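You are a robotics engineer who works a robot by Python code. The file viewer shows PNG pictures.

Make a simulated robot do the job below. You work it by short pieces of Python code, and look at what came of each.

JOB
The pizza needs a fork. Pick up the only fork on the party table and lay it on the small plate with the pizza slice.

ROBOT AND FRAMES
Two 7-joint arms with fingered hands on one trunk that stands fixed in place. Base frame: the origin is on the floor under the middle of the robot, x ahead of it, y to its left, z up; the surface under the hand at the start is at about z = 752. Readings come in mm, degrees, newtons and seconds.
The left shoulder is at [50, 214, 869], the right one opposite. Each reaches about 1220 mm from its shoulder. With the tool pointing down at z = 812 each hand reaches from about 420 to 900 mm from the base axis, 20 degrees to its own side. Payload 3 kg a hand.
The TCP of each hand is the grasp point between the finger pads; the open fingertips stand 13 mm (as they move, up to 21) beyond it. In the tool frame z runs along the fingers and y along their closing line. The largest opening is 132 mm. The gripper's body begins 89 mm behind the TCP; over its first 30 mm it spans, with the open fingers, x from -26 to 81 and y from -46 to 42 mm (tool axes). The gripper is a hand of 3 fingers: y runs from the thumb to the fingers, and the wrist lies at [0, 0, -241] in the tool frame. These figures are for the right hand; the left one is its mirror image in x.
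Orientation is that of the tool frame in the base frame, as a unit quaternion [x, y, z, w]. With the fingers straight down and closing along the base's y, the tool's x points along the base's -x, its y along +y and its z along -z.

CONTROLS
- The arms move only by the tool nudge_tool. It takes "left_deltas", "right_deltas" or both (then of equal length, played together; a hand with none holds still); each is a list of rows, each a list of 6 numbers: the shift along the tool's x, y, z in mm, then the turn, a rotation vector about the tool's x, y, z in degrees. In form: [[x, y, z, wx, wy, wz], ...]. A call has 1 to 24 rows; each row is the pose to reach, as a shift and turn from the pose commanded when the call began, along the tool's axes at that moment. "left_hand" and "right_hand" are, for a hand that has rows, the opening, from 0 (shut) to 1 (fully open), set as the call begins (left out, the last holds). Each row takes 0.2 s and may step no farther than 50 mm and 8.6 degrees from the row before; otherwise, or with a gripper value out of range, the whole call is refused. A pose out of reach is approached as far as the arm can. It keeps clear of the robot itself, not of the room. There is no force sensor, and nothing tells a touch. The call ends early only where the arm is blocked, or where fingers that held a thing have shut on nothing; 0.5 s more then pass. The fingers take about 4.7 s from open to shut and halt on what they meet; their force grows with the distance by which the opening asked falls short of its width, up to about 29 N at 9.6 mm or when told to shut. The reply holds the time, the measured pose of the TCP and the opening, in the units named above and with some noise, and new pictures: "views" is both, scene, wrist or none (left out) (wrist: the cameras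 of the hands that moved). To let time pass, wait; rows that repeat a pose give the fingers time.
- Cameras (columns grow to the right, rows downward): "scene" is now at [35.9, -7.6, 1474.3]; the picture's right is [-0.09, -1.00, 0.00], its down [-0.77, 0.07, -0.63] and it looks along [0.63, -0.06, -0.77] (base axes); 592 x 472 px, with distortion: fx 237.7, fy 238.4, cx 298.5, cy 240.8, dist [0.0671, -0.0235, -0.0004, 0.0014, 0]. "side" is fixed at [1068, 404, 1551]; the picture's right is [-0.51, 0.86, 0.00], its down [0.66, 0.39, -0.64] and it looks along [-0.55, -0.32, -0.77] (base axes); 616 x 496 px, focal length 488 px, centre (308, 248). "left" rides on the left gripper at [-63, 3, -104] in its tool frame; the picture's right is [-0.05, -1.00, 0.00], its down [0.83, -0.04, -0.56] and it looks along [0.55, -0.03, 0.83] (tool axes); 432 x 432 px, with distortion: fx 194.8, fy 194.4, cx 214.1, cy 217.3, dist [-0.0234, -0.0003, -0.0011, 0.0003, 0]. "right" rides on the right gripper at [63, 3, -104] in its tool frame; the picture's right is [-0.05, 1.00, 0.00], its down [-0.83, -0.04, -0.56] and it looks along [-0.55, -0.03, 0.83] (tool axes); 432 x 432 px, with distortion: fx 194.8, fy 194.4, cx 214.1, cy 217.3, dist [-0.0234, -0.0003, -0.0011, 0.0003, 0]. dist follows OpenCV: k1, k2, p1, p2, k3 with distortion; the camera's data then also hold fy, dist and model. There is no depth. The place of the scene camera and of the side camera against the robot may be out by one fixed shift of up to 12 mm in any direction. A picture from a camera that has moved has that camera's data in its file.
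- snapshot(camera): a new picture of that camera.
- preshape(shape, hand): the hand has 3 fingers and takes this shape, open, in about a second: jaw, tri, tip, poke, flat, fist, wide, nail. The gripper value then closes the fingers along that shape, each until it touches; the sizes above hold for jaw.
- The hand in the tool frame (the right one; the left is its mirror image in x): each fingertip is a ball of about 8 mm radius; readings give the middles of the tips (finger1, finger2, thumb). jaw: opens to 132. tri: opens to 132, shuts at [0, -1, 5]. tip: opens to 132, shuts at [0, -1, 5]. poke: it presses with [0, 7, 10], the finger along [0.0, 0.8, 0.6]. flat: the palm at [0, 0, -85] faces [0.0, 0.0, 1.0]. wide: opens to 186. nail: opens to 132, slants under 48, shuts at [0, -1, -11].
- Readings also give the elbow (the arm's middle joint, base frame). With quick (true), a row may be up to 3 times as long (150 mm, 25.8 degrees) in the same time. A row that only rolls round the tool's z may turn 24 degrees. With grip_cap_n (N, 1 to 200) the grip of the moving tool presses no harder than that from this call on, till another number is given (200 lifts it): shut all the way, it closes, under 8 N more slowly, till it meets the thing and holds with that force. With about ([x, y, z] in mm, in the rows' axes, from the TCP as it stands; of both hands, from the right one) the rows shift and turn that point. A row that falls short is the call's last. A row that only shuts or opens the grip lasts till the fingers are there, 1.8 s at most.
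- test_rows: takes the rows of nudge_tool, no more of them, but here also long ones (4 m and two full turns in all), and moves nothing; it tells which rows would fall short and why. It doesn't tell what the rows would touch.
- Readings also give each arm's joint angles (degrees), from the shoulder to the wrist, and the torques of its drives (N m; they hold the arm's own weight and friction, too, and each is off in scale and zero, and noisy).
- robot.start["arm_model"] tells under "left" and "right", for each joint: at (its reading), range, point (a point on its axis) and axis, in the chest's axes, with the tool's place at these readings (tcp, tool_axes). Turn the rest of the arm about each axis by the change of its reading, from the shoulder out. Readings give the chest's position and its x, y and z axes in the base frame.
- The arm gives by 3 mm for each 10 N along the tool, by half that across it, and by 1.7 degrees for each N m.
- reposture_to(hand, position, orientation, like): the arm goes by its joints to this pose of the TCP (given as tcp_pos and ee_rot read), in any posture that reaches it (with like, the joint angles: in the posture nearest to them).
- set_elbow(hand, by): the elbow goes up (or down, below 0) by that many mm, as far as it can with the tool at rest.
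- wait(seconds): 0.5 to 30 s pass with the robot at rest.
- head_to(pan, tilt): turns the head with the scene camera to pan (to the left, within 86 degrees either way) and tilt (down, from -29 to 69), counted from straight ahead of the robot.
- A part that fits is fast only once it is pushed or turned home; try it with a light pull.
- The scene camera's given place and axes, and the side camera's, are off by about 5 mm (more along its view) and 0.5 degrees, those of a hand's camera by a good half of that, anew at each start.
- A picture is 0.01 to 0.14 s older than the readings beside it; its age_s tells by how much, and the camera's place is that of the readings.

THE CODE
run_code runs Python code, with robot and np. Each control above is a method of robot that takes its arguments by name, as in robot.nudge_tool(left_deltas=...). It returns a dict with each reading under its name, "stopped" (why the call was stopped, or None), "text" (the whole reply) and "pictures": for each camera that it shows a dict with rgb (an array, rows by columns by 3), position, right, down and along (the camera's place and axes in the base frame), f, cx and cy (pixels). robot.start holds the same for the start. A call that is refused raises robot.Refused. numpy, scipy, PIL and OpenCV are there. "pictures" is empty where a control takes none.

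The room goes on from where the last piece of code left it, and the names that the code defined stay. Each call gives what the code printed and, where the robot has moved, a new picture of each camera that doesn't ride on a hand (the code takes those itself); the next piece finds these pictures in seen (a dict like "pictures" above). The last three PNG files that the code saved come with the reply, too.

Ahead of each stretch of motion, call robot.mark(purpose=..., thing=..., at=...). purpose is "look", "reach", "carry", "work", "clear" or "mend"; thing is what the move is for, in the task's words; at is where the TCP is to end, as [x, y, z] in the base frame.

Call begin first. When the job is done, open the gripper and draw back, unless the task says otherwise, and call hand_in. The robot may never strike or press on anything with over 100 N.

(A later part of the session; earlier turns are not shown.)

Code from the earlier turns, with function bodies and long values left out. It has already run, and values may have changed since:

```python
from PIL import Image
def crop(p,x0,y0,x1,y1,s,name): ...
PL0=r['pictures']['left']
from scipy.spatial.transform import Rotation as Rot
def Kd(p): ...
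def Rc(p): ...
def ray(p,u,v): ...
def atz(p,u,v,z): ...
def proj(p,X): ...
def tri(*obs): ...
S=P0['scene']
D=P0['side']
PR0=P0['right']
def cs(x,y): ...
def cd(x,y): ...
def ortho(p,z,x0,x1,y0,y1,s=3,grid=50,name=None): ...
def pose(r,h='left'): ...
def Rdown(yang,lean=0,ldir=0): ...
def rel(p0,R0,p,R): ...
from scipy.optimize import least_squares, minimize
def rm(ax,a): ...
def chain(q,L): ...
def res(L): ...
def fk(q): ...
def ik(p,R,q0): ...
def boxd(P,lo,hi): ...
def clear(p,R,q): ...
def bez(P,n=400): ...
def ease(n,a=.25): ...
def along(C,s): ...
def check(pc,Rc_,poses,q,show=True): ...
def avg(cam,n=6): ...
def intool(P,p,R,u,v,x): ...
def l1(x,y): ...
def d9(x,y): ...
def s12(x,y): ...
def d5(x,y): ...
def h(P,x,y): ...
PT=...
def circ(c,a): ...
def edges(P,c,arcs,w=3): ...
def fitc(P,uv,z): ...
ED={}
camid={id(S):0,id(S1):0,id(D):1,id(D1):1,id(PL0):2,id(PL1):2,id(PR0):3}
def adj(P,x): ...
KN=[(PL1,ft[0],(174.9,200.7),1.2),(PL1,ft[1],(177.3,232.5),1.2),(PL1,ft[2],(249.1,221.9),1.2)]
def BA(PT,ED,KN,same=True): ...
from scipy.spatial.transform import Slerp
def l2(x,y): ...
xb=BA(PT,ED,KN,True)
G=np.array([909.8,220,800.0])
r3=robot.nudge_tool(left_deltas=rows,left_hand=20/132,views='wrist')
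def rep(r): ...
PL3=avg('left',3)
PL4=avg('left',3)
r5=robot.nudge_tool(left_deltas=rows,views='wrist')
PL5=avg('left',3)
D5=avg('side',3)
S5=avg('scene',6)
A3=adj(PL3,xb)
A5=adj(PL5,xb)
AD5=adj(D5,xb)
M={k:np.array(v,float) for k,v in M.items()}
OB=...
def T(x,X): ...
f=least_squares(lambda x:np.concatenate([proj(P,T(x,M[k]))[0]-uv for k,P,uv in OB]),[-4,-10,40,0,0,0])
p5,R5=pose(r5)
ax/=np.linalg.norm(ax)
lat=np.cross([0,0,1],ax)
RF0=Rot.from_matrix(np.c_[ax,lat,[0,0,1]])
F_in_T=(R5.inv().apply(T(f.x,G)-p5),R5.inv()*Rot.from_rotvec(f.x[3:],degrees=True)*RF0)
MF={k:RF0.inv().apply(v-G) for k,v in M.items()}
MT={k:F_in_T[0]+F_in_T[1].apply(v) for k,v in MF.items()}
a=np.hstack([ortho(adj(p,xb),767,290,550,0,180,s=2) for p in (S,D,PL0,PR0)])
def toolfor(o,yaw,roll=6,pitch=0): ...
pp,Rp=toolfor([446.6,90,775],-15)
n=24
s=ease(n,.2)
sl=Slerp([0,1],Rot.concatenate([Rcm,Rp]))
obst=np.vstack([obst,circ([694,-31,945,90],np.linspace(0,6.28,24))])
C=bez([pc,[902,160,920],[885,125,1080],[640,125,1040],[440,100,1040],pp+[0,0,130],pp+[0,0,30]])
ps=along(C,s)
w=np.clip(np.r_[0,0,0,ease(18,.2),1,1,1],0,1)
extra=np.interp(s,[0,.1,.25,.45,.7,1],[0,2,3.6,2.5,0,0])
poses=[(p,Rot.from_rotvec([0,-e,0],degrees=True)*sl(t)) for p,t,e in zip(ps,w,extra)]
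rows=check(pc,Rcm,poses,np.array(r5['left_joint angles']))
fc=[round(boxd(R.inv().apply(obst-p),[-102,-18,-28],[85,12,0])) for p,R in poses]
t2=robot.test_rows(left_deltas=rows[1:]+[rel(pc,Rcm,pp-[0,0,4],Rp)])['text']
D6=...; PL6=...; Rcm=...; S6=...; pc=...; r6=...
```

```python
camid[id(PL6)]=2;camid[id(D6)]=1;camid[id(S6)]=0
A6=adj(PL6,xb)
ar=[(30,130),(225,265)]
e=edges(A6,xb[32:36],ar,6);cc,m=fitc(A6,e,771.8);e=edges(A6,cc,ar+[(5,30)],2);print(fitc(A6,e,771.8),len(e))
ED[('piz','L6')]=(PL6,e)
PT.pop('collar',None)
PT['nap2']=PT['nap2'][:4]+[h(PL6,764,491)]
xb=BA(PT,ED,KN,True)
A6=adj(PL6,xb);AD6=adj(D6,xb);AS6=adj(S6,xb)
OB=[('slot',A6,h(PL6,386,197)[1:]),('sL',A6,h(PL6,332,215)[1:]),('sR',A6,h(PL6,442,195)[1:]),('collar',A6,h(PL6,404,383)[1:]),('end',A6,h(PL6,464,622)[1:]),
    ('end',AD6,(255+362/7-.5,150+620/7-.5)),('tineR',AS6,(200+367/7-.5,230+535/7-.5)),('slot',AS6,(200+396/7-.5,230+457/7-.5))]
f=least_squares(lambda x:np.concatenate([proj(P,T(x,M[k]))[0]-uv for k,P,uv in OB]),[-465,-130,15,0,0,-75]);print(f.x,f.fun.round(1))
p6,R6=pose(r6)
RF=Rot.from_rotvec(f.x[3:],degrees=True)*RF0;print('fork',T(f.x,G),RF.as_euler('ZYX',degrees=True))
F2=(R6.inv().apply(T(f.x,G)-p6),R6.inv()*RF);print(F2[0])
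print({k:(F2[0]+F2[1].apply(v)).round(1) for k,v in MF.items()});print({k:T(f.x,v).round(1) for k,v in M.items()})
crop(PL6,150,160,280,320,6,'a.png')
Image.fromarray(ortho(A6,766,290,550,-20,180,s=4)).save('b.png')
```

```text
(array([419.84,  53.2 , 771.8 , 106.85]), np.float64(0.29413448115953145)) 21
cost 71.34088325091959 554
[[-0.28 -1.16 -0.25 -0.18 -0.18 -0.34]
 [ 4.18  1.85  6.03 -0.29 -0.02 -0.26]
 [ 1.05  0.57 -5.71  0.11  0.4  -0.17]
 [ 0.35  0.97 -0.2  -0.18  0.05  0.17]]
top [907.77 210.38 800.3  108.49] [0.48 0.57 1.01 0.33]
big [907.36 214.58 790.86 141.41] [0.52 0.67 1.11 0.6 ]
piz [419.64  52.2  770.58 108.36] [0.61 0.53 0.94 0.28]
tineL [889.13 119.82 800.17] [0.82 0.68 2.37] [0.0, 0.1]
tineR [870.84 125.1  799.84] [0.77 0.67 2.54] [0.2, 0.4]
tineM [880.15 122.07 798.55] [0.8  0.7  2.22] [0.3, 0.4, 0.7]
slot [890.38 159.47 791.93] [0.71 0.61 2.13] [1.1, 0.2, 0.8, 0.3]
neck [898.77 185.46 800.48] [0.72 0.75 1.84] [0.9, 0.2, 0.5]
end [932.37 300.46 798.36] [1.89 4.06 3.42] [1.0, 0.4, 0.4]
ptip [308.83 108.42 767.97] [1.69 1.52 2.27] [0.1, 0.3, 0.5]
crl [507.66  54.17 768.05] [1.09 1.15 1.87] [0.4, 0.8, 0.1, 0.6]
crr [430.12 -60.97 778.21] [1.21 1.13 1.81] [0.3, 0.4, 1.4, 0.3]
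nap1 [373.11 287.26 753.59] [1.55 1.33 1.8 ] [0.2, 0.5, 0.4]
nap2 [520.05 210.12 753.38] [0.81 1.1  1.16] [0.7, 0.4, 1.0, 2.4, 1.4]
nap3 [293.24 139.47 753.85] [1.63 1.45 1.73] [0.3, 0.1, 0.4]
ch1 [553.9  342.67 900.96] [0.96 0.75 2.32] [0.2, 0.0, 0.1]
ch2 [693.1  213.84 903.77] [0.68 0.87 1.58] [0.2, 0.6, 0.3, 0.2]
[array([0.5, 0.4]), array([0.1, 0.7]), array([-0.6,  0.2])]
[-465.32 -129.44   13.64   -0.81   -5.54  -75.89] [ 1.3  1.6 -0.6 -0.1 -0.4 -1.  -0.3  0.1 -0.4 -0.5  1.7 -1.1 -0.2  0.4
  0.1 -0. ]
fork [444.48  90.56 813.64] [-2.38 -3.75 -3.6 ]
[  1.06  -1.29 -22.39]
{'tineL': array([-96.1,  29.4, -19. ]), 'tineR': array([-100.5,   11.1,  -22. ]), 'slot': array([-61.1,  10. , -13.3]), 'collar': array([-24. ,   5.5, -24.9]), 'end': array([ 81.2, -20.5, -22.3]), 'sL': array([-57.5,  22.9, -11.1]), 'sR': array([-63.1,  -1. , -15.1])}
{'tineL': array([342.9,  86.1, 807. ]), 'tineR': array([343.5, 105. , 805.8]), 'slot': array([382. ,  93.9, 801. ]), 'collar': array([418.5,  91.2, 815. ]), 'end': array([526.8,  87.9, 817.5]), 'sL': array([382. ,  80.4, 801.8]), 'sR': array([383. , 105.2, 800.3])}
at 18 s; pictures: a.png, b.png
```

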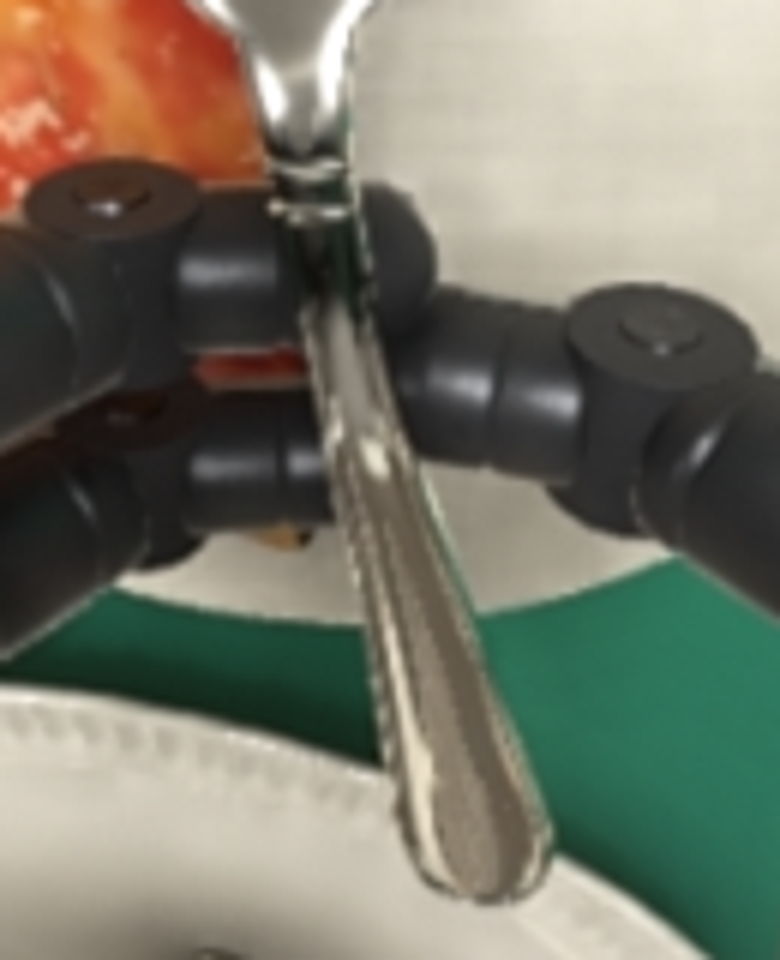

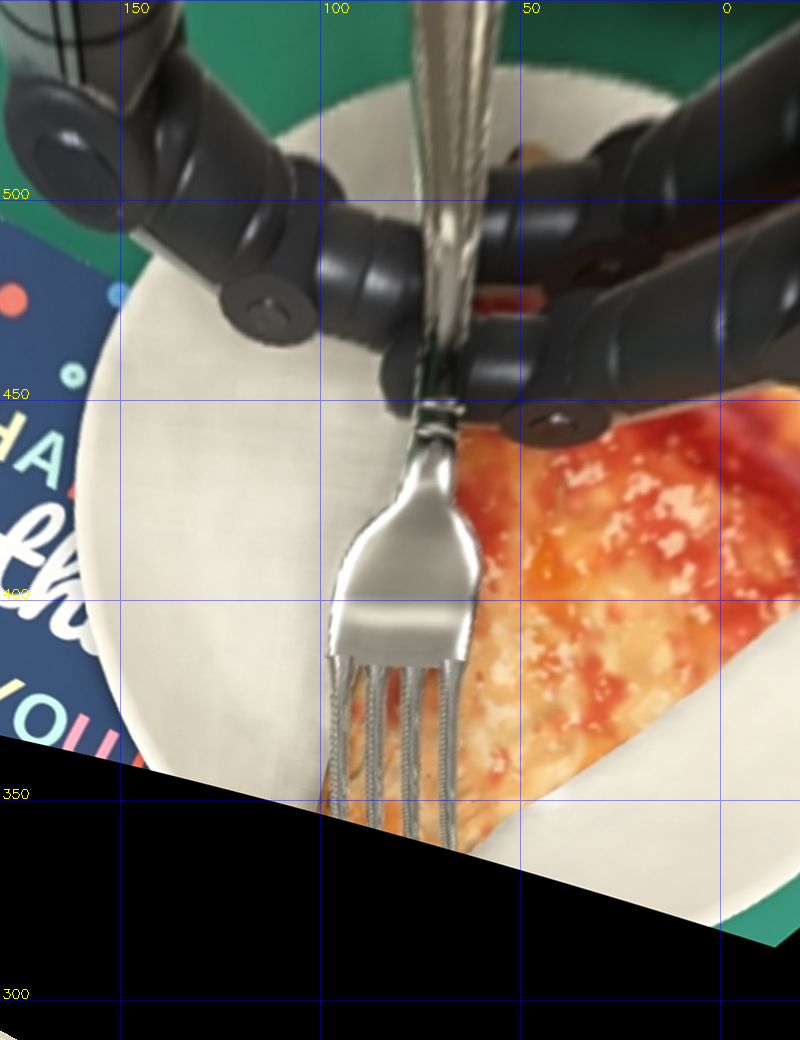

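```python
def mkR(xz,yz,fyaw):
    def r(v):
        R=Rot.from_rotvec(v,degrees=True)*R6;m=R.as_matrix()
        return [100*(m[2,0]-xz),100*(m[2,1]-yz),(R*F2[1]).as_euler('ZYX',degrees=True)[0]-fyaw]
    return Rot.from_rotvec(least_squares(r,[0,0,0]).x,degrees=True)*R6
Rt=mkR(.22,.19,-15)
pt=np.array([447.2,92.5,0])-Rt.apply(F2[0]);pt[2]=763.3
def plate(X):
    r=np.linalg.norm(np.array(X)[:2]-xb[32:34]);return xb[34]+np.interp(r,[75,108],[-11.3,0])
for k,v in MF.items():
    X=pt+Rt.apply(F2[0]+F2[1].apply(v));print(k,X,round(X[2]-plate(X),1))
print((Rt*F2[1]).as_euler('ZYX',degrees=True))
for t in r6['left_fingertips']+r3['left_fingertips']+[[0,-35,-18]]:
    X=pt+Rt.apply(t);print(t,X,round(X[2]-plate(X),1))
n=9;s=np.clip(ease(n,.3),0,1)
ptc=pt+[.8,.6,0]
ps=along(bez([pc,np.r_[ptc[:2],780],ptc]),s)
sl=Slerp([0,1],Rot.concatenate([Rcm,Rt]))
poses=[(p,sl(t)) for p,t in zip(ps,np.clip(np.r_[ease(7,.3),1,1],0,1))]
rows=check(pc,Rcm,poses,np.array(r6['left_joint angles']))
for p,R in poses: print([(p+R.apply(F2[0]+F2[1].apply(MF[k]))).round(0) for k in ('tineL','sL')])
```

```text
tineL [348.57 109.92 765.89] 0.9
tineR [353.54 128.23 764.38] -3.7
slot [388.86 108.8  764.44] 5.2
collar [422.01  98.87 782.85] 23.6
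end [525.85  72.16 798.59] 28.0
sL [385.79  95.63 765.61] 6.3
sR [392.42 119.53 763.65] 4.4
[-15.   -10.78  -4.53]
[-12.2, 2.2, -12.2] [435.05  92.81 772.71] 13.4
[11.4, 2.4, -12.2] [455.3   81.87 777.94] 18.7
[0.3, -6.1, -13.6] [449.81  94.51 775.22] 15.9
[-11.9, 17.7, -11.0] [427.73  79.21 774.57] 15.3
[12.2, 17.6, -11.0] [448.56  68.3  779.85] 20.6
[-0.4, -17.6, -12.8] [455.   104.35 772.12] 12.8
[0, -35, -18] [463.47 120.33 773.87] 12.5
[445.4  85.5 791. ] 0.8 0.7 [  -9.    7.    6.   35.    5.    5. -107.] 0.0 (138, 132, 138)
[446.1  85.6 788.5] 2.5 2.1 [  -9.    7.    5.   35.   13.    4. -117.] 0.0 (140, 134, 139)
[446.9  85.9 784.4] 4.2 2.9 [  -8.    8.    5.   35.   20.    4. -127.] 0.0 (143, 137, 139)
[447.7  86.1 779.9] 4.6 2.9 [  -8.    8.    5.   35.   26.    3. -137.] 0.0 (144, 139, 140)
[448.2  86.2 775.4] 4.6 2.9 [  -7.    8.    6.   36.   32.    3. -146.] 0.0 (146, 141, 141)
[448.5  86.3 770.9] 4.6 2.1 [  -7.    8.    6.   36.   38.    2. -155.] 0.0 (148, 142, 141)
[448.6  86.4 766.7] 4.2 0.7 [  -6.    8.    6.   36.   45.    2. -163.] 0.0 (149, 142, 141)
[448.7  86.4 764.1] 2.5 0.0 [  -6.    9.    6.   36.   54.    2. -172.] 0.0 (150, 142, 141)
[448.7  86.4 763.3] 0.8 0.0 [  -6.    9.    6.   36.   54.    2. -172.] 0.0 (150, 142, 140)
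every row is in reach
left fingertips at the last pose, as now bent (base frame): [[436.0, 93.0, 773.0], [456.0, 82.0, 779.0], [450.0, 94.0, 775.0]]
[array([344.,  88., 805.]), array([383.,  82., 800.])]
[array([345.,  92., 801.]), array([384.,  84., 797.])]
[array([346.,  97., 794.]), array([384.,  87., 791.])]
[array([347., 101., 787.]), array([385.,  90., 785.])]
[array([348., 106., 780.]), array([386.,  93., 779.])]
[array([349., 109., 774.]), array([386.,  96., 774.])]
[array([349., 111., 769.]), array([387.,  96., 769.])]
[array([349., 111., 767.]), array([387.,  96., 766.])]
[array([349., 111., 766.]), array([387.,  96., 766.])]
at 18 s; pictures: scene, side
```

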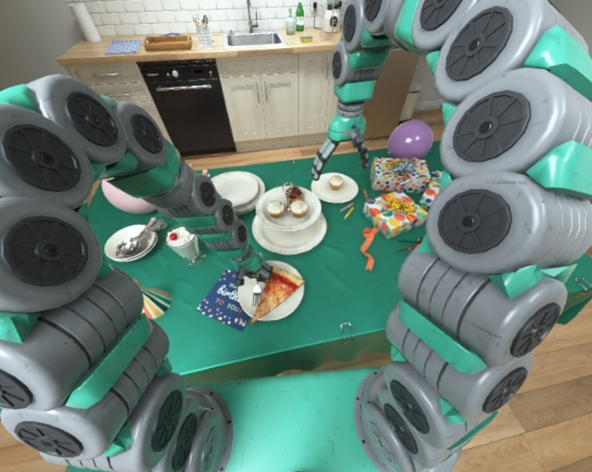

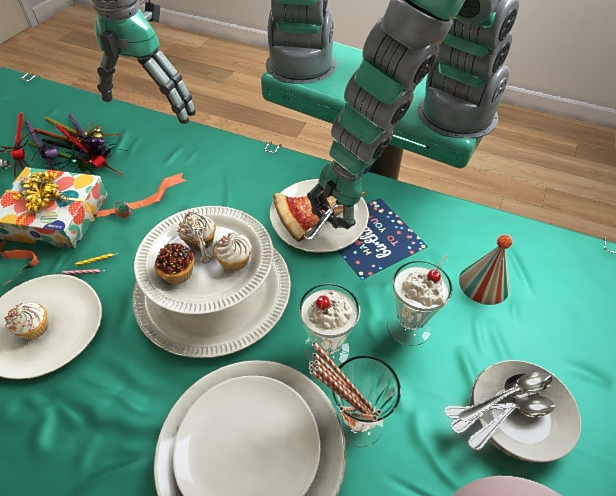

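```python
ptc[2]=762.5
ps=along(bez([pc,np.r_[ptc[:2],780],ptc]),s)
poses=[(p,R) for p,(_,R) in zip(ps,poses)]
rows=[rel(pc,Rcm,p,R) for p,R in poses]
robot.mark(purpose='carry',thing='fork',at=[float(v) for v in ptc.round(0)])
r7=robot.nudge_tool(left_deltas=rows,views='wrist');pc,Rcm=poses[-1];rep(r7)
PL7=avg('left',3);D7=avg('side',3);S7=avg('scene',3)
crop(PL7,0,0,432,432,2,'a.png');crop(S7,200,230,330,340,7,'b.png');crop(D7,255,150,395,270,7,'c.png')
```

```text
None {'left_tcp_pos': [448.6, 84.4, 763.2], 'left_ee_rot': [0.958, -0.248, 0.083, 0.122], 'left_finger_gap': 0.0, 'left_shape': 'nail', 'left_fingertips': [[-12.2, 2.2, -12.2], [11.4, 2.4, -12.2], [0.3, -6.1, -13.6]], 'left_joint angles': [-6.4, 8.6, 9.8, 35.9, -16.8, 1.4, -105.5], 'left_joint torques': [0.66, -12.48, -0.65, -1.49, 0.21, -0.16, 0.09], 'left_elbow': [380.3, 239.2, 1269.1], "left joints allow a turn about the tool's z of": [120.0, -360.0]}
err [-0.08 -1.97  0.7 ] [-0.11 -0.02 -0.13]
at 20 s; pictures: scene, side, a.png, b.png, c.png
```

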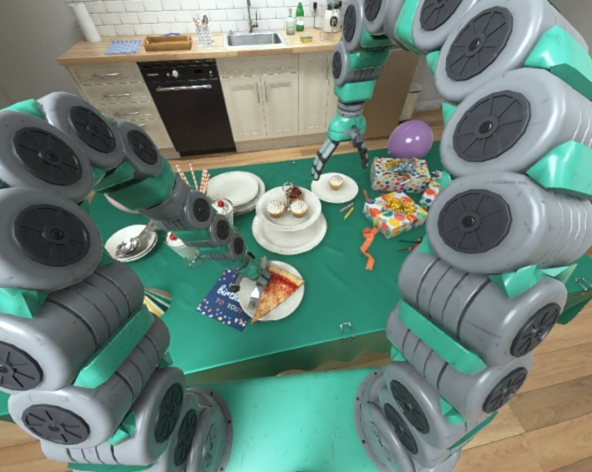

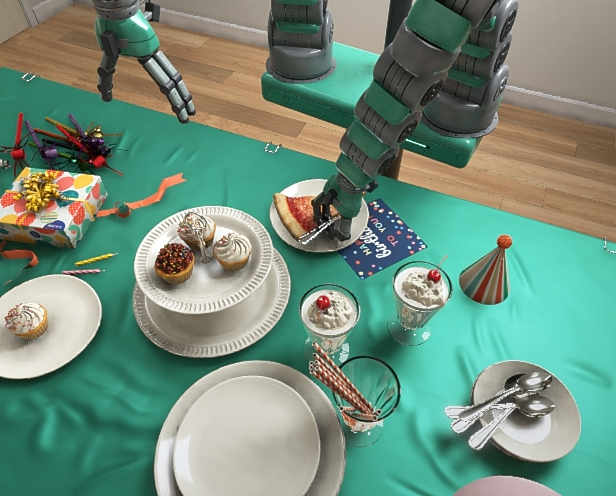

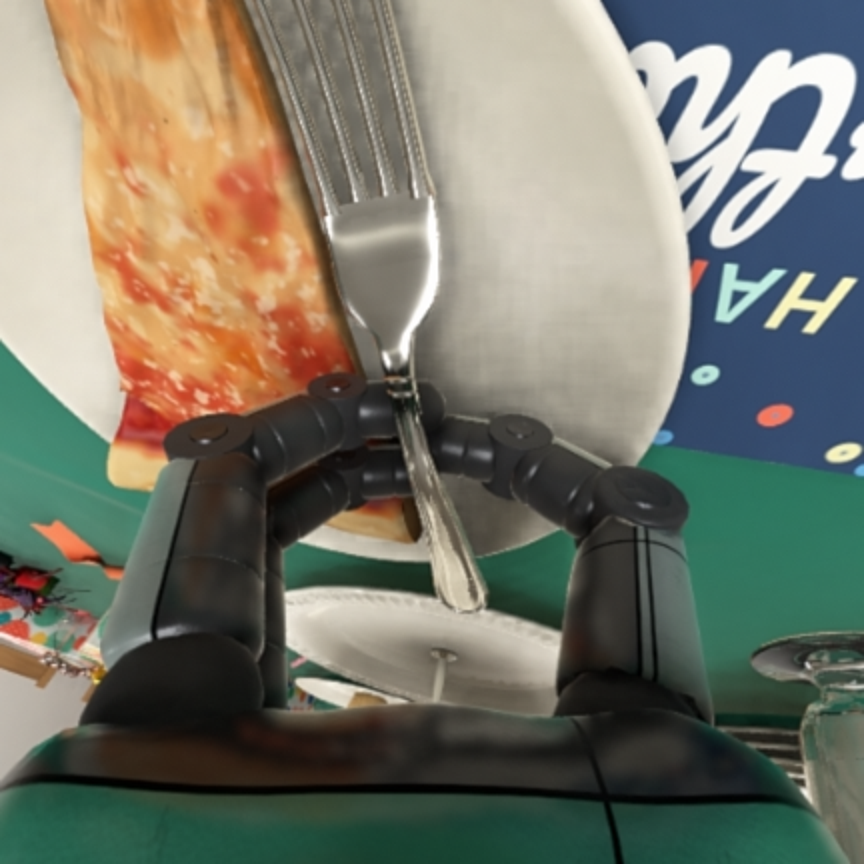

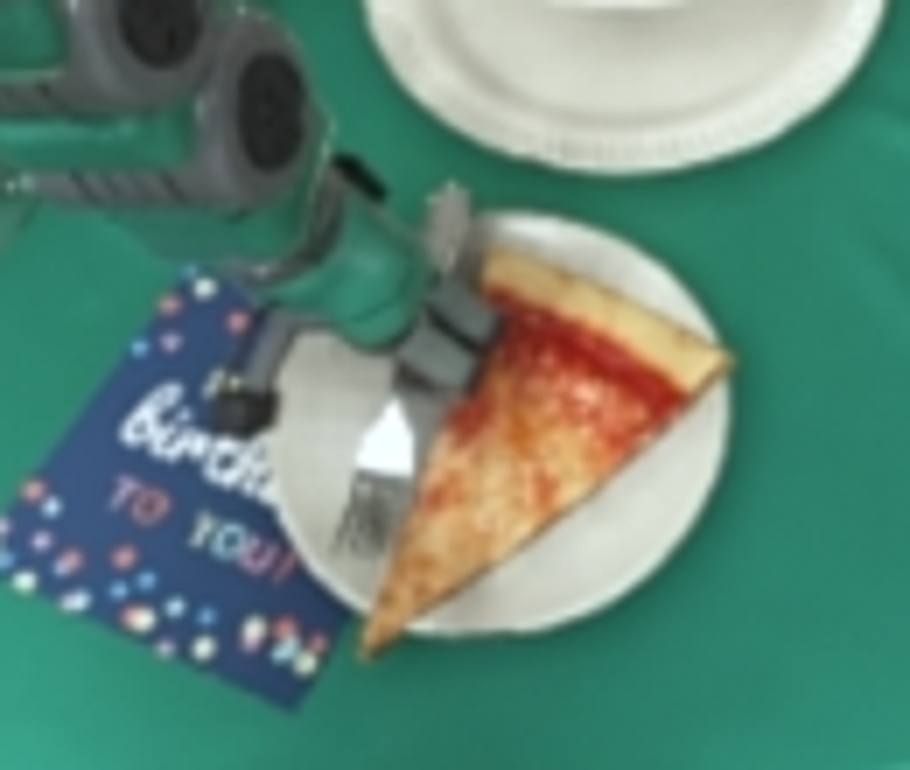

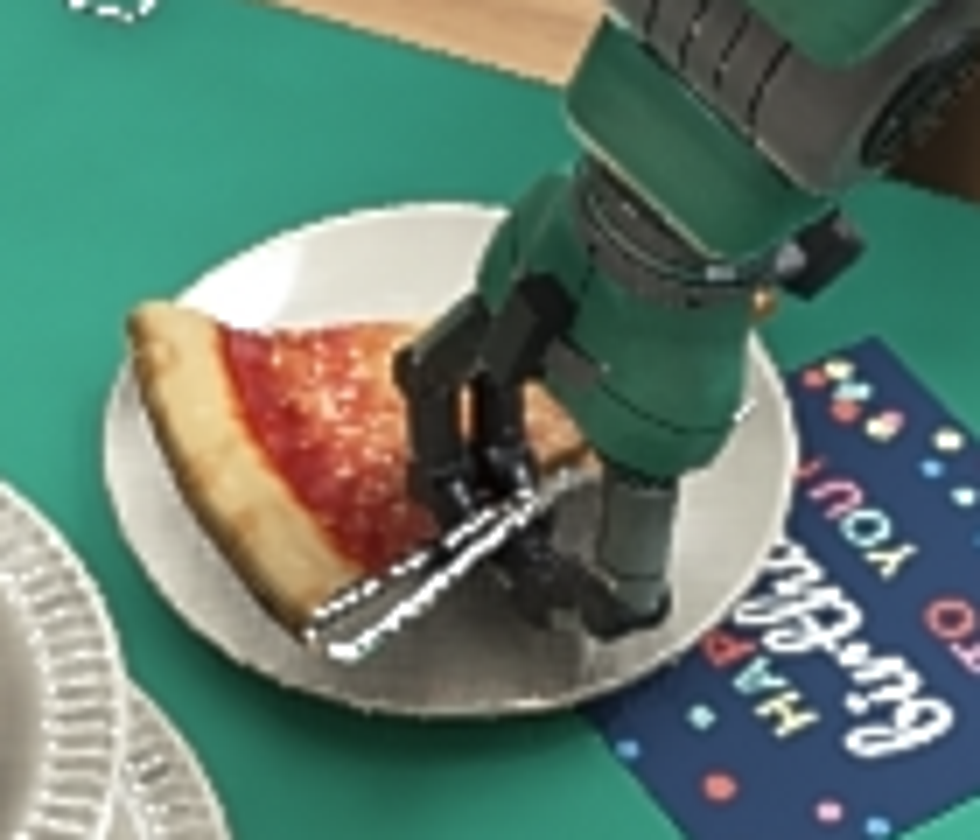

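```python
d=-Rcm.as_matrix()[:,1];d[2]=0;d/=np.linalg.norm(d)
poses=[(pc+d*a,Rcm) for a in (1.5,3,4,4.5)]
rows=[rel(pc,Rcm,p,R) for p,R in poses]
robot.mark(purpose='clear',thing='fork',at=[float(v) for v in poses[-1][0].round(0)])
r8=robot.nudge_tool(left_deltas=rows,left_hand=21/132,views='wrist');pc,Rcm=poses[-1];rep(r8)
PL8=avg('left',3);D8=avg('side',3);S8=avg('scene',3)
crop(PL8,0,0,432,432,2,'a.png');crop(S8,200,230,330,340,7,'b.png');crop(D8,255,150,395,270,7,'c.png')
```

```text
None {'left_tcp_pos': [450.9, 89.5, 762.3], 'left_ee_rot': [0.958, -0.247, 0.084, 0.122], 'left_finger_gap': 21.6, 'left_shape': 'nail', 'left_fingertips': [[-11.9, 18.4, -11.2], [12.1, 18.3, -10.6], [0.4, -21.9, -12.0]], 'left_joint angles': [-6.0, 8.6, 9.8, 35.9, -17.1, 1.5, -105.6], 'left_joint torques': [0.3, -10.44, -1.86, -1.44, 0.24, -0.15, 0.1], 'left_elbow': [381.1, 241.1, 1271.2], "left joints allow a turn about the tool's z of": [120.0, -360.0]}
err [-0.05 -0.75 -0.2 ] [-0.08  0.11 -0.22]
at 22 s; pictures: scene, side, a.png, b.png, c.png
```

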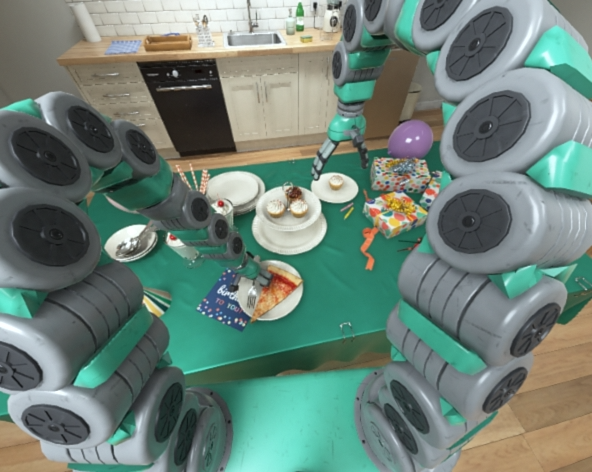

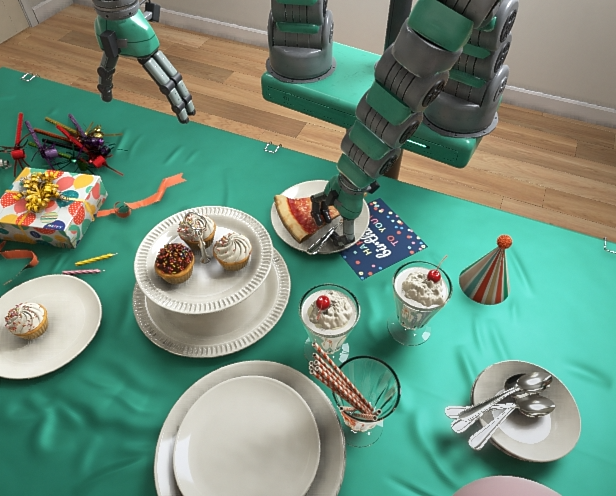

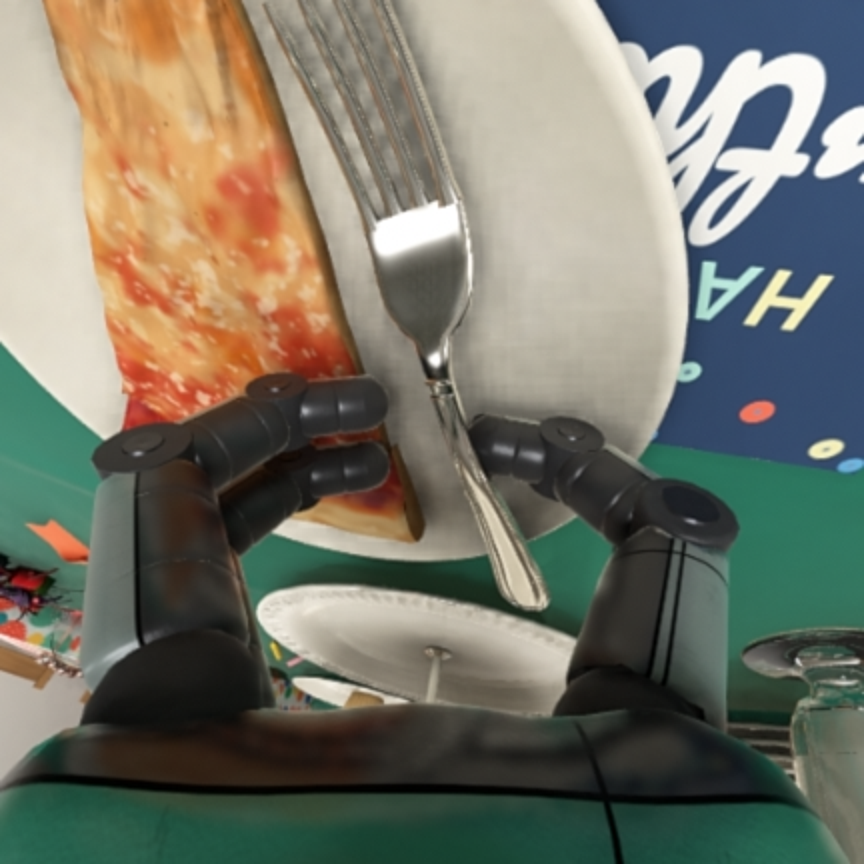

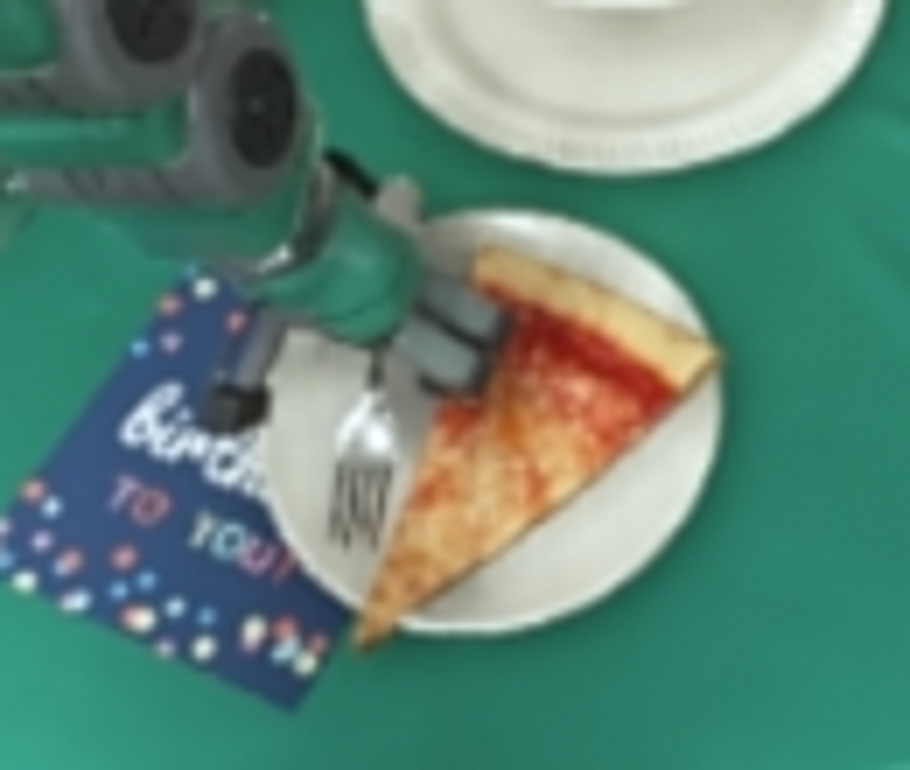

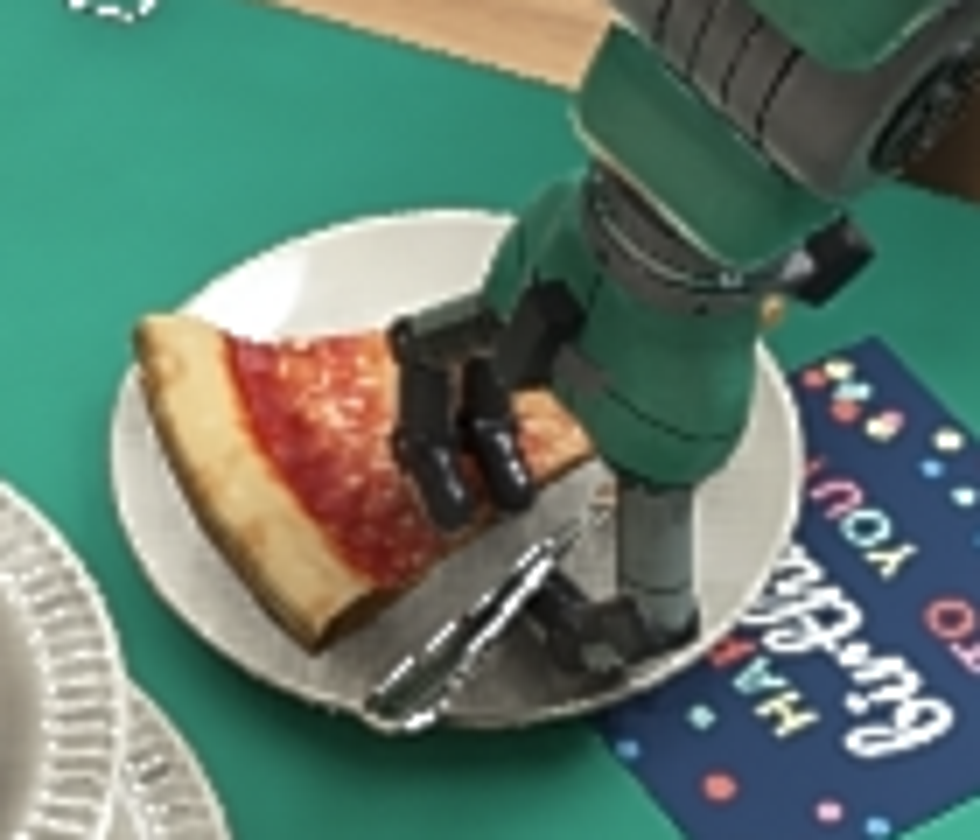

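```python
camid[id(PL8)]=2;camid[id(D8)]=1;camid[id(S8)]=0
A8=adj(PL8,xb);AD8=adj(D8,xb);AS8=adj(S8,xb)
def platefit(A,ar,w=6):
    e=edges(A,xb[32:36]+[2,3,0,0],ar,w);cc,m=fitc(A,e,xb[34]);e=edges(A,cc,ar,2);return fitc(A,e,xb[34])
print(platefit(A8,[(70,130),(0,15),(250,280)]),platefit(AS8,[(-65,10),(170,260),(110,140)],3),platefit(AD8,[(-70,5),(30,120),(200,255)],3))
OB=[('slot',A8,h(PL8,415,207)[1:]),('sL',A8,h(PL8,368,228)[1:]),('sR',A8,h(PL8,463,201)[1:]),('collar',A8,h(PL8,439,387)[1:]),('end',A8,h(PL8,532,611)[1:]),('tineL',A8,h(PL8,265,2)[1:]),
    ('end',AD8,(255+390/7-.5,150+729/7-.5)),('tineR',AS8,(200+331/7-.5,230+540/7-.5)),('slot',AS8,(200+363/7-.5,230+463/7-.5))]
f=least_squares(lambda x:np.concatenate([proj(P,T(x,M[k]))[0]-uv for k,P,uv in OB]),[-460,-115,-20,0,0,-80]);print(f.x,f.fun.round(1))
p8,R8=pose(r8)
RF=Rot.from_rotvec(f.x[3:],degrees=True)*RF0;print('fork',T(f.x,G),RF.as_euler('ZYX',degrees=True))
print({k:T(f.x,v).round(1) for k,v in M.items()})
print('tips',p8+R8.apply(r8['left_fingertips']),'in fork frame',RF.inv().apply(p8+R8.apply(r8['left_fingertips'])-T(f.x,G)))
crop(PL8,180,160,310,320,6,'a.png')
```

```text
(array([422.08,  55.16, 770.58, 108.47]), np.float64(0.2625779300727302)) (array([421.45,  56.45, 770.58, 108.61]), np.float64(0.30367782954806444)) (array([421.36,  56.19, 770.58, 108.69]), np.float64(0.8238067166728058))
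[-453.36 -113.29  -19.37   17.73    2.66  -77.29] [-0.1  2.   1.   1.4 -0.9 -1.9 -0.2  0.3  0.2 -0.8  0.4 -0.6  0.1 -1.4
 -0.1  1.1 -0.5  1. ]
fork [456.44 106.71 780.63] [-5.37 -7.19 14.99]
{'tineL': array([355.7, 107.9, 765.2]), 'tineR': array([356.6, 126.3, 770.1]), 'slot': array([395.2, 116. , 764.9]), 'collar': array([430.4, 107.8, 780.1]), 'end': array([538.1, 100.2, 789.7]), 'sL': array([395.1, 102.8, 761.5]), 'sR': array([396.4, 126.8, 767.9])}
tips [[430.41  82.36 773.91]
 [451.26  71.42 778.63]
 [460.84 111.2  769.65]] in fork frame [[-24.28 -26.74   3.32]
 [ -2.09 -34.87   7.52]
 [  2.56   1.77 -12.26]]
at 22 s; pictures: a.png
```

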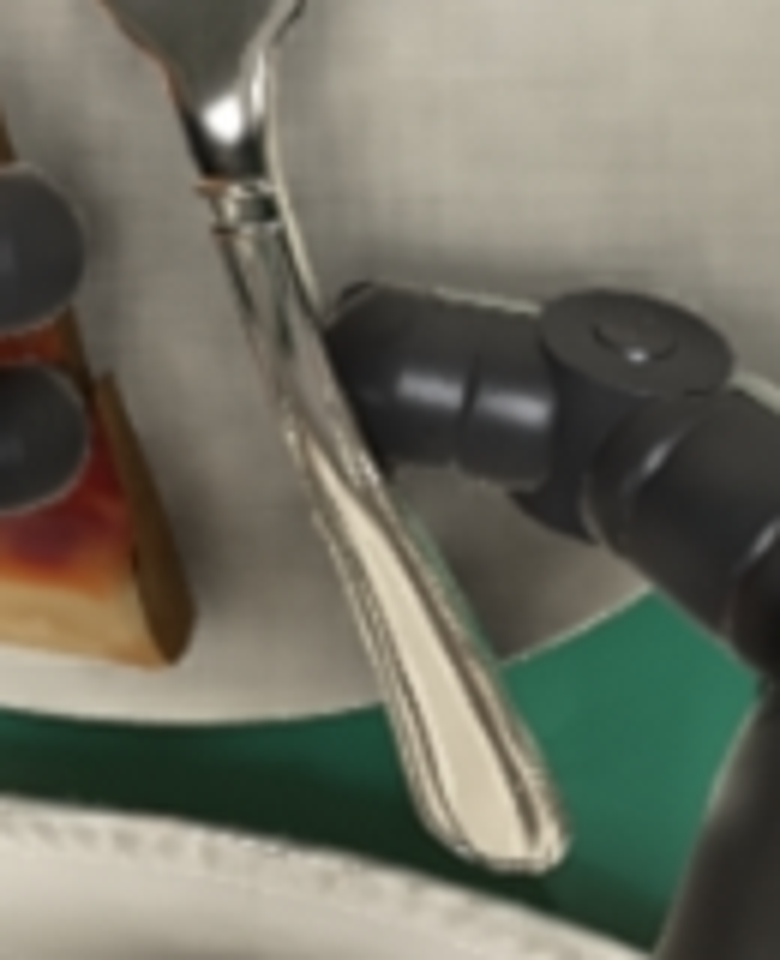

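```python
def mkR2(xz,yz,yaw):
    def r(v):
        m=(Rot.from_rotvec(v,degrees=True)*R8).as_matrix()
        return [100*(m[2,0]-xz),100*(m[2,1]-yz),np.degrees(np.arctan2(m[1,0],m[0,0]))-yaw]
    return Rot.from_rotvec(least_squares(r,[0,0,0]).x,degrees=True)*R8
m=Rcm.as_matrix();yaw0=np.degrees(np.arctan2(m[1,0],m[0,0]));print(yaw0)
Rn=mkR2(.10,.17,yaw0+2)
th0=np.array(r8['left_fingertips'][2]);th1=np.array([0,-35,-12.])
W0=pc+Rcm.apply(th0);W1=np.array([454,105,775.])
sl=Slerp([0,1],Rot.concatenate([Rcm,Rn]))
poses=[]
for t,tz in zip([.17,.36,.55,.74,.92,1],[.5,.7,.85,1,1,1]):
    R=sl(t);W=W0+(W1-W0)*[t,t,tz];poses.append((W-R.apply(th0+(th1-th0)*t),R))
rows=check(pc,Rcm,poses,np.array(r8['left_joint angles']))
robot.mark(purpose='mend',thing='fork',at=[float(v) for v in poses[-1][0].round(0)])
r9=robot.nudge_tool(left_deltas=rows,left_hand=52/132,views='wrist');pc,Rcm=poses[-1];rep(r9)
def look():
    a,b,c=avg('left',3),avg('side',3),avg('scene',3)
    camid[id(a)]=2;camid[id(b)]=1;camid[id(c)]=0
    crop(a,0,0,432,432,2,'a.png');crop(c,200,230,330,340,7,'b.png');crop(b,255,150,395,270,7,'c.png');return a,b,c
PL9,D9,S9=look()
p9,R9=pose(r9);print(p9+R9.apply(r9['left_fingertips']))
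```

```text
-27.883514337708668
[448.8  87.2 765.4] 4.7 1.3 [  -7.    9.    9.   36.   -9.    2. -112.] 0.0 (149, 142, 139)
[446.4  83.7 766.7] 4.4 1.4 [  -8.    8.    8.   35.    1.    3. -118.] 0.0 (148, 141, 136)
[444.   80.2 767.8] 4.3 1.4 [  -9.    8.    6.   35.   10.    3. -124.] 0.0 (147, 140, 133)
[441.7  76.7 768.8] 4.3 1.4 [ -11.    8.    5.   35.   19.    4. -130.] 0.0 (145, 138, 130)
[439.5  73.4 769.1] 4.0 1.3 [ -12.    9.    3.   35.   27.    5. -133.] 0.0 (144, 136, 128)
[438.6  71.9 769.2] 1.8 0.6 [ -12.    9.    2.   35.   31.    5. -136.] 0.0 (143, 136, 126)
every row is in reach
left fingertips at the last pose, as now bent (base frame): [[419.0, 62.0, 783.0], [441.0, 52.0, 785.0], [447.0, 92.0, 778.0]]
None {'left_tcp_pos': [438.6, 70.9, 768.3], 'left_ee_rot': [0.969, -0.227, 0.031, 0.094], 'left_finger_gap': 52.3, 'left_shape': 'nail', 'left_fingertips': [[-12.1, 33.8, -7.9], [11.4, 34.0, -7.6], [0.6, -35.3, -8.6]], 'left_joint angles': [-12.7, 8.5, 7.8, 34.6, -11.9, 4.5, -99.3], 'left_joint torques': [-0.04, -12.67, -0.61, -1.41, 0.25, -0.02, 0.11], 'left_elbow': [380.2, 188.1, 1281.0], "left joints allow a turn about the tool's z of": [120.0, -340.0]}
err [ 0.02 -0.97 -0.89] [0.11 0.16 0.01]
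[[412.57  47.98 780.48]
 [433.52  37.55 782.64]
 [454.72 103.37 770.86]]
at 23 s; pictures: scene, side, a.png, b.png, c.png
```

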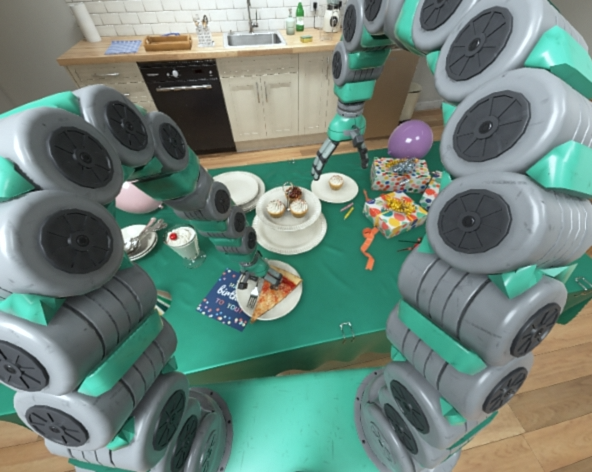

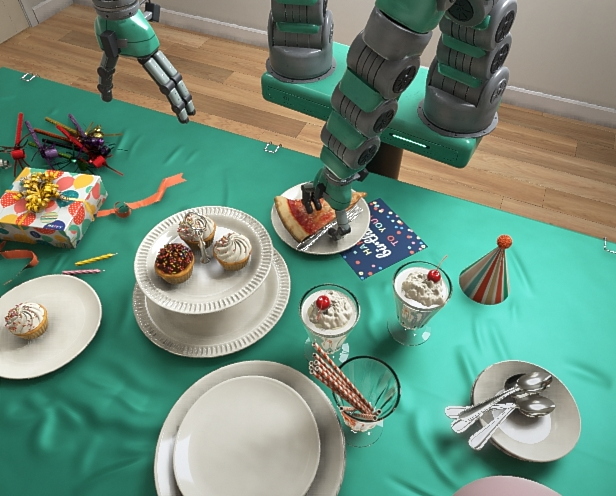

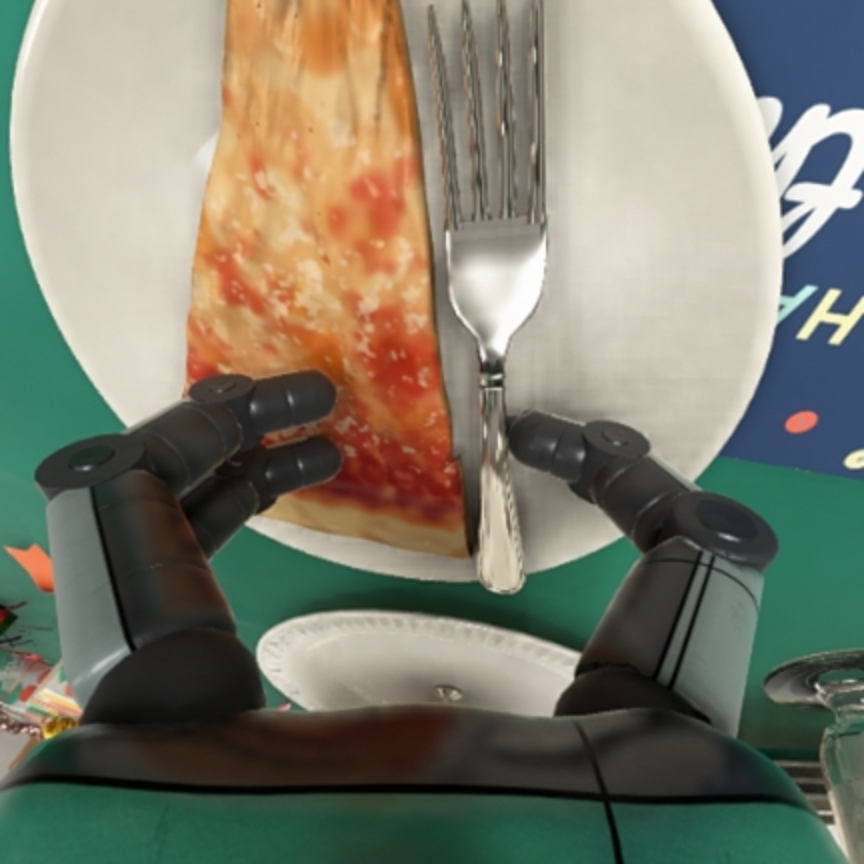

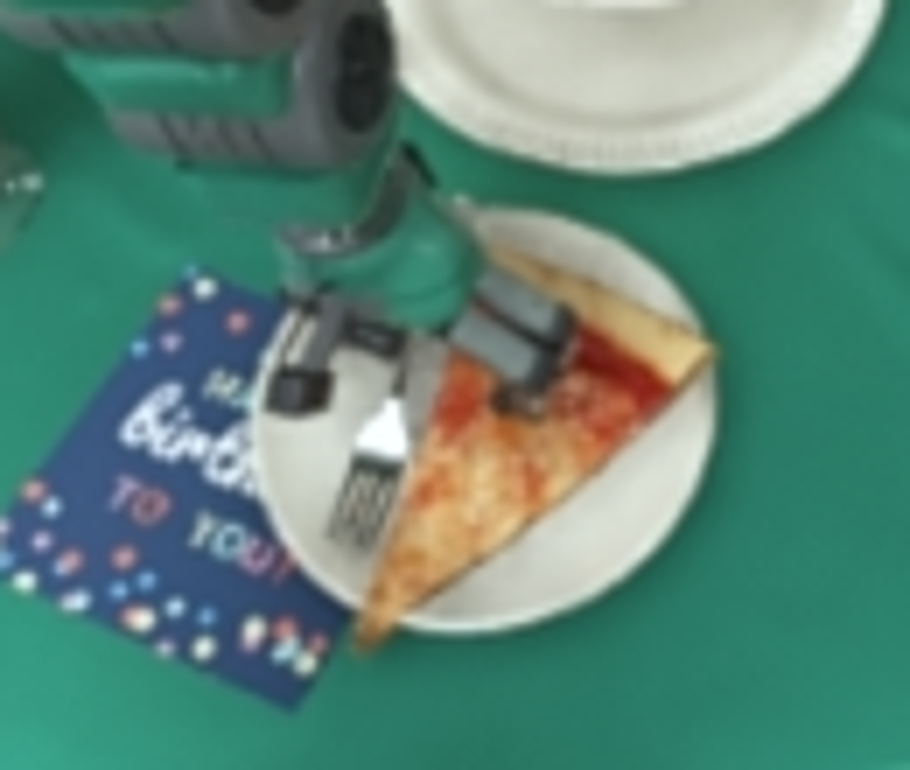

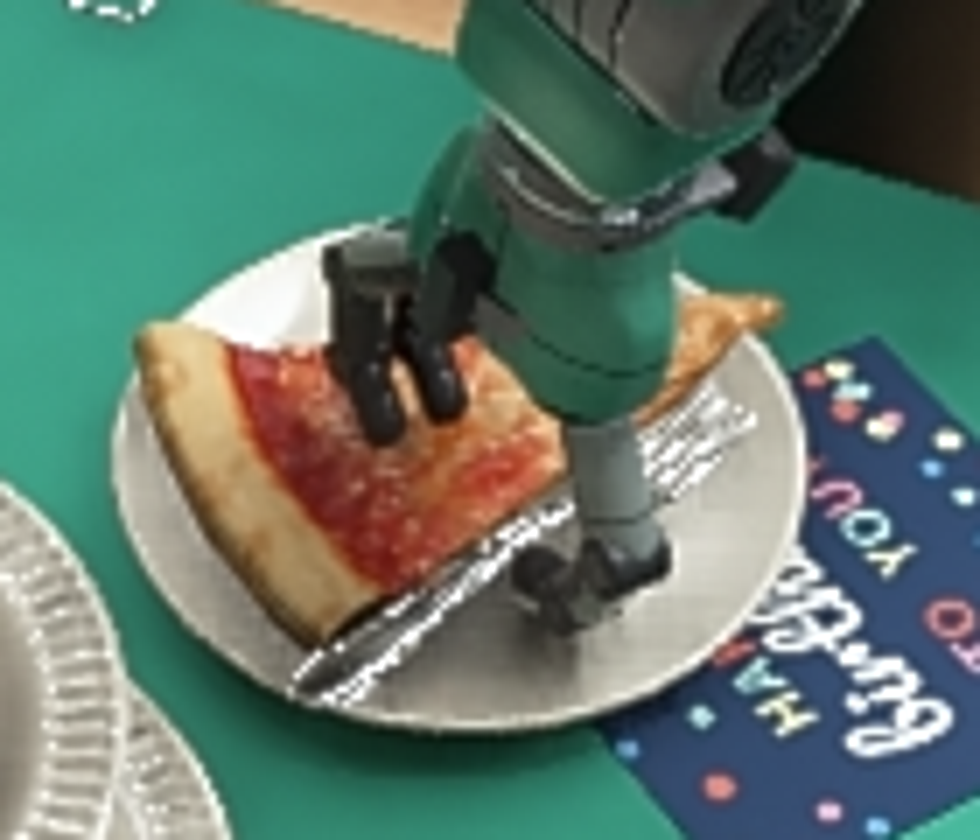

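```python
d=-Rcm.as_matrix()[:,1];d[2]=0;d/=np.linalg.norm(d)
endp=np.array([475,170,1000.])
robot.mark(purpose='clear',thing='fork',at=[float(v) for v in endp])
poses=[(pc+d*a+[0,0,z],Rcm) for a,z in ((3,2),(5.5,7),(7,18),(8,32),(9,42))]
rows=[rel(pc,Rcm,p,R) for p,R in poses]
r10=robot.nudge_tool(left_deltas=rows,views='wrist');pc,Rcm=poses[-1];rep(r10)
if r10['stopped'] is None:
    s=np.clip(ease(14,.25),0,1)
    ps=along(bez([pc,pc+[0,0,90],endp]),s)
    sl=Slerp([0,1],Rot.concatenate([Rcm,mkR2(0,0,yaw0+2)]))
    poses=[(p,sl(t)) for p,t in zip(ps,s)]
    rows=check(pc,Rcm,poses,np.array(r10['left_joint angles']))
    crop(r10['pictures']['left'],0,0,432,432,2,'a.png')
```

```text
None {'left_tcp_pos': [442.5, 78.4, 812.3], 'left_ee_rot': [0.969, -0.227, 0.032, 0.095], 'left_finger_gap': 52.2, 'left_shape': 'nail', 'left_fingertips': [[-12.1, 33.8, -7.9], [11.4, 34.0, -7.6], [0.6, -35.3, -8.6]], 'left_joint angles': [-11.8, 6.6, 7.5, 34.0, -8.0, 7.1, -102.7], 'left_joint torques': [0.38, -12.13, -0.74, -0.87, 0.23, -0.19, 0.03], 'left_elbow': [355.2, 198.8, 1316.9], "left joints allow a turn about the tool's z of": [110.0, -330.0]}
err [-0.15 -1.5   1.11] [0.03 0.29 0.02]
[442.7  79.9 814.1] 2.9 0.2 [ -11.    7.    5.   34.    6.    7. -114.] 0.0 (138, 134, 139)
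[442.8  80.3 822.9] 8.8 0.5 [ -11.    6.    2.   34.   14.    8. -120.] 0.0 (137, 135, 142)
[443.3  81.8 837.5] 14.7 0.8 [ -11.    6.    1.   33.   18.    9. -121.] 0.0 (135, 138, 148)
[444.7  85.7 857.6] 20.5 1.1 [ -11.    5.   -0.   33.   17.   11. -119.] 0.0 (134, 145, 155)
[446.8  91.6 877.1] 20.5 1.1 [ -11.    4.   -1.   32.   15.   12. -117.] 0.0 (133, 154, 161)
[449.5  99.  896. ] 20.5 1.1 [ -11.    4.   -1.   32.   12.   13. -114.] 0.0 (133, 162, 169)
[452.7 107.9 914.3] 20.5 1.1 [ -10.    3.   -0.   31.    9.   15. -112.] 0.0 (134, 168, 178)
[456.3 117.9 931.8] 20.5 1.1 [ -10.    3.   -0.   30.    7.   16. -111.] 0.0 (125, 175, 188)
[460.2 128.9 948.7] 20.5 1.1 [  -9.    3.   -0.   30.    5.   17. -110.] 0.0 (116, 174, 197)
[464.5 140.7 965. ] 20.5 1.1 [  -8.    3.   -0.   29.    3.   19. -110.] 0.0 (108, 174, 200)
[468.9 153.1 980.6] 20.5 1.1 [  -7.    2.   -0.   28.    2.   20. -110.] 0.0 (104, 175, 203)
[472.3 162.4 991.5] 14.7 0.8 [  -6.    2.   -0.   28.    1.   21. -110.] 0.0 (104, 177, 205)
[474.3 168.1 997.9] 8.8 0.5 [  -6.    2.   -0.   27.    0.   21. -110.] 0.0 (104, 179, 207)
[ 475.  170. 1000.] 2.9 0.2 [  -6.    2.   -0.   27.    0.   21. -110.] 0.0 (103, 179, 208)
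every row is in reach
left fingertips at the last pose, as now bent (base frame): [[449.0, 144.0, 1009.0], [471.0, 133.0, 1009.0], [490.0, 201.0, 1010.0]]
at 25 s; pictures: scene, side, a.png
```

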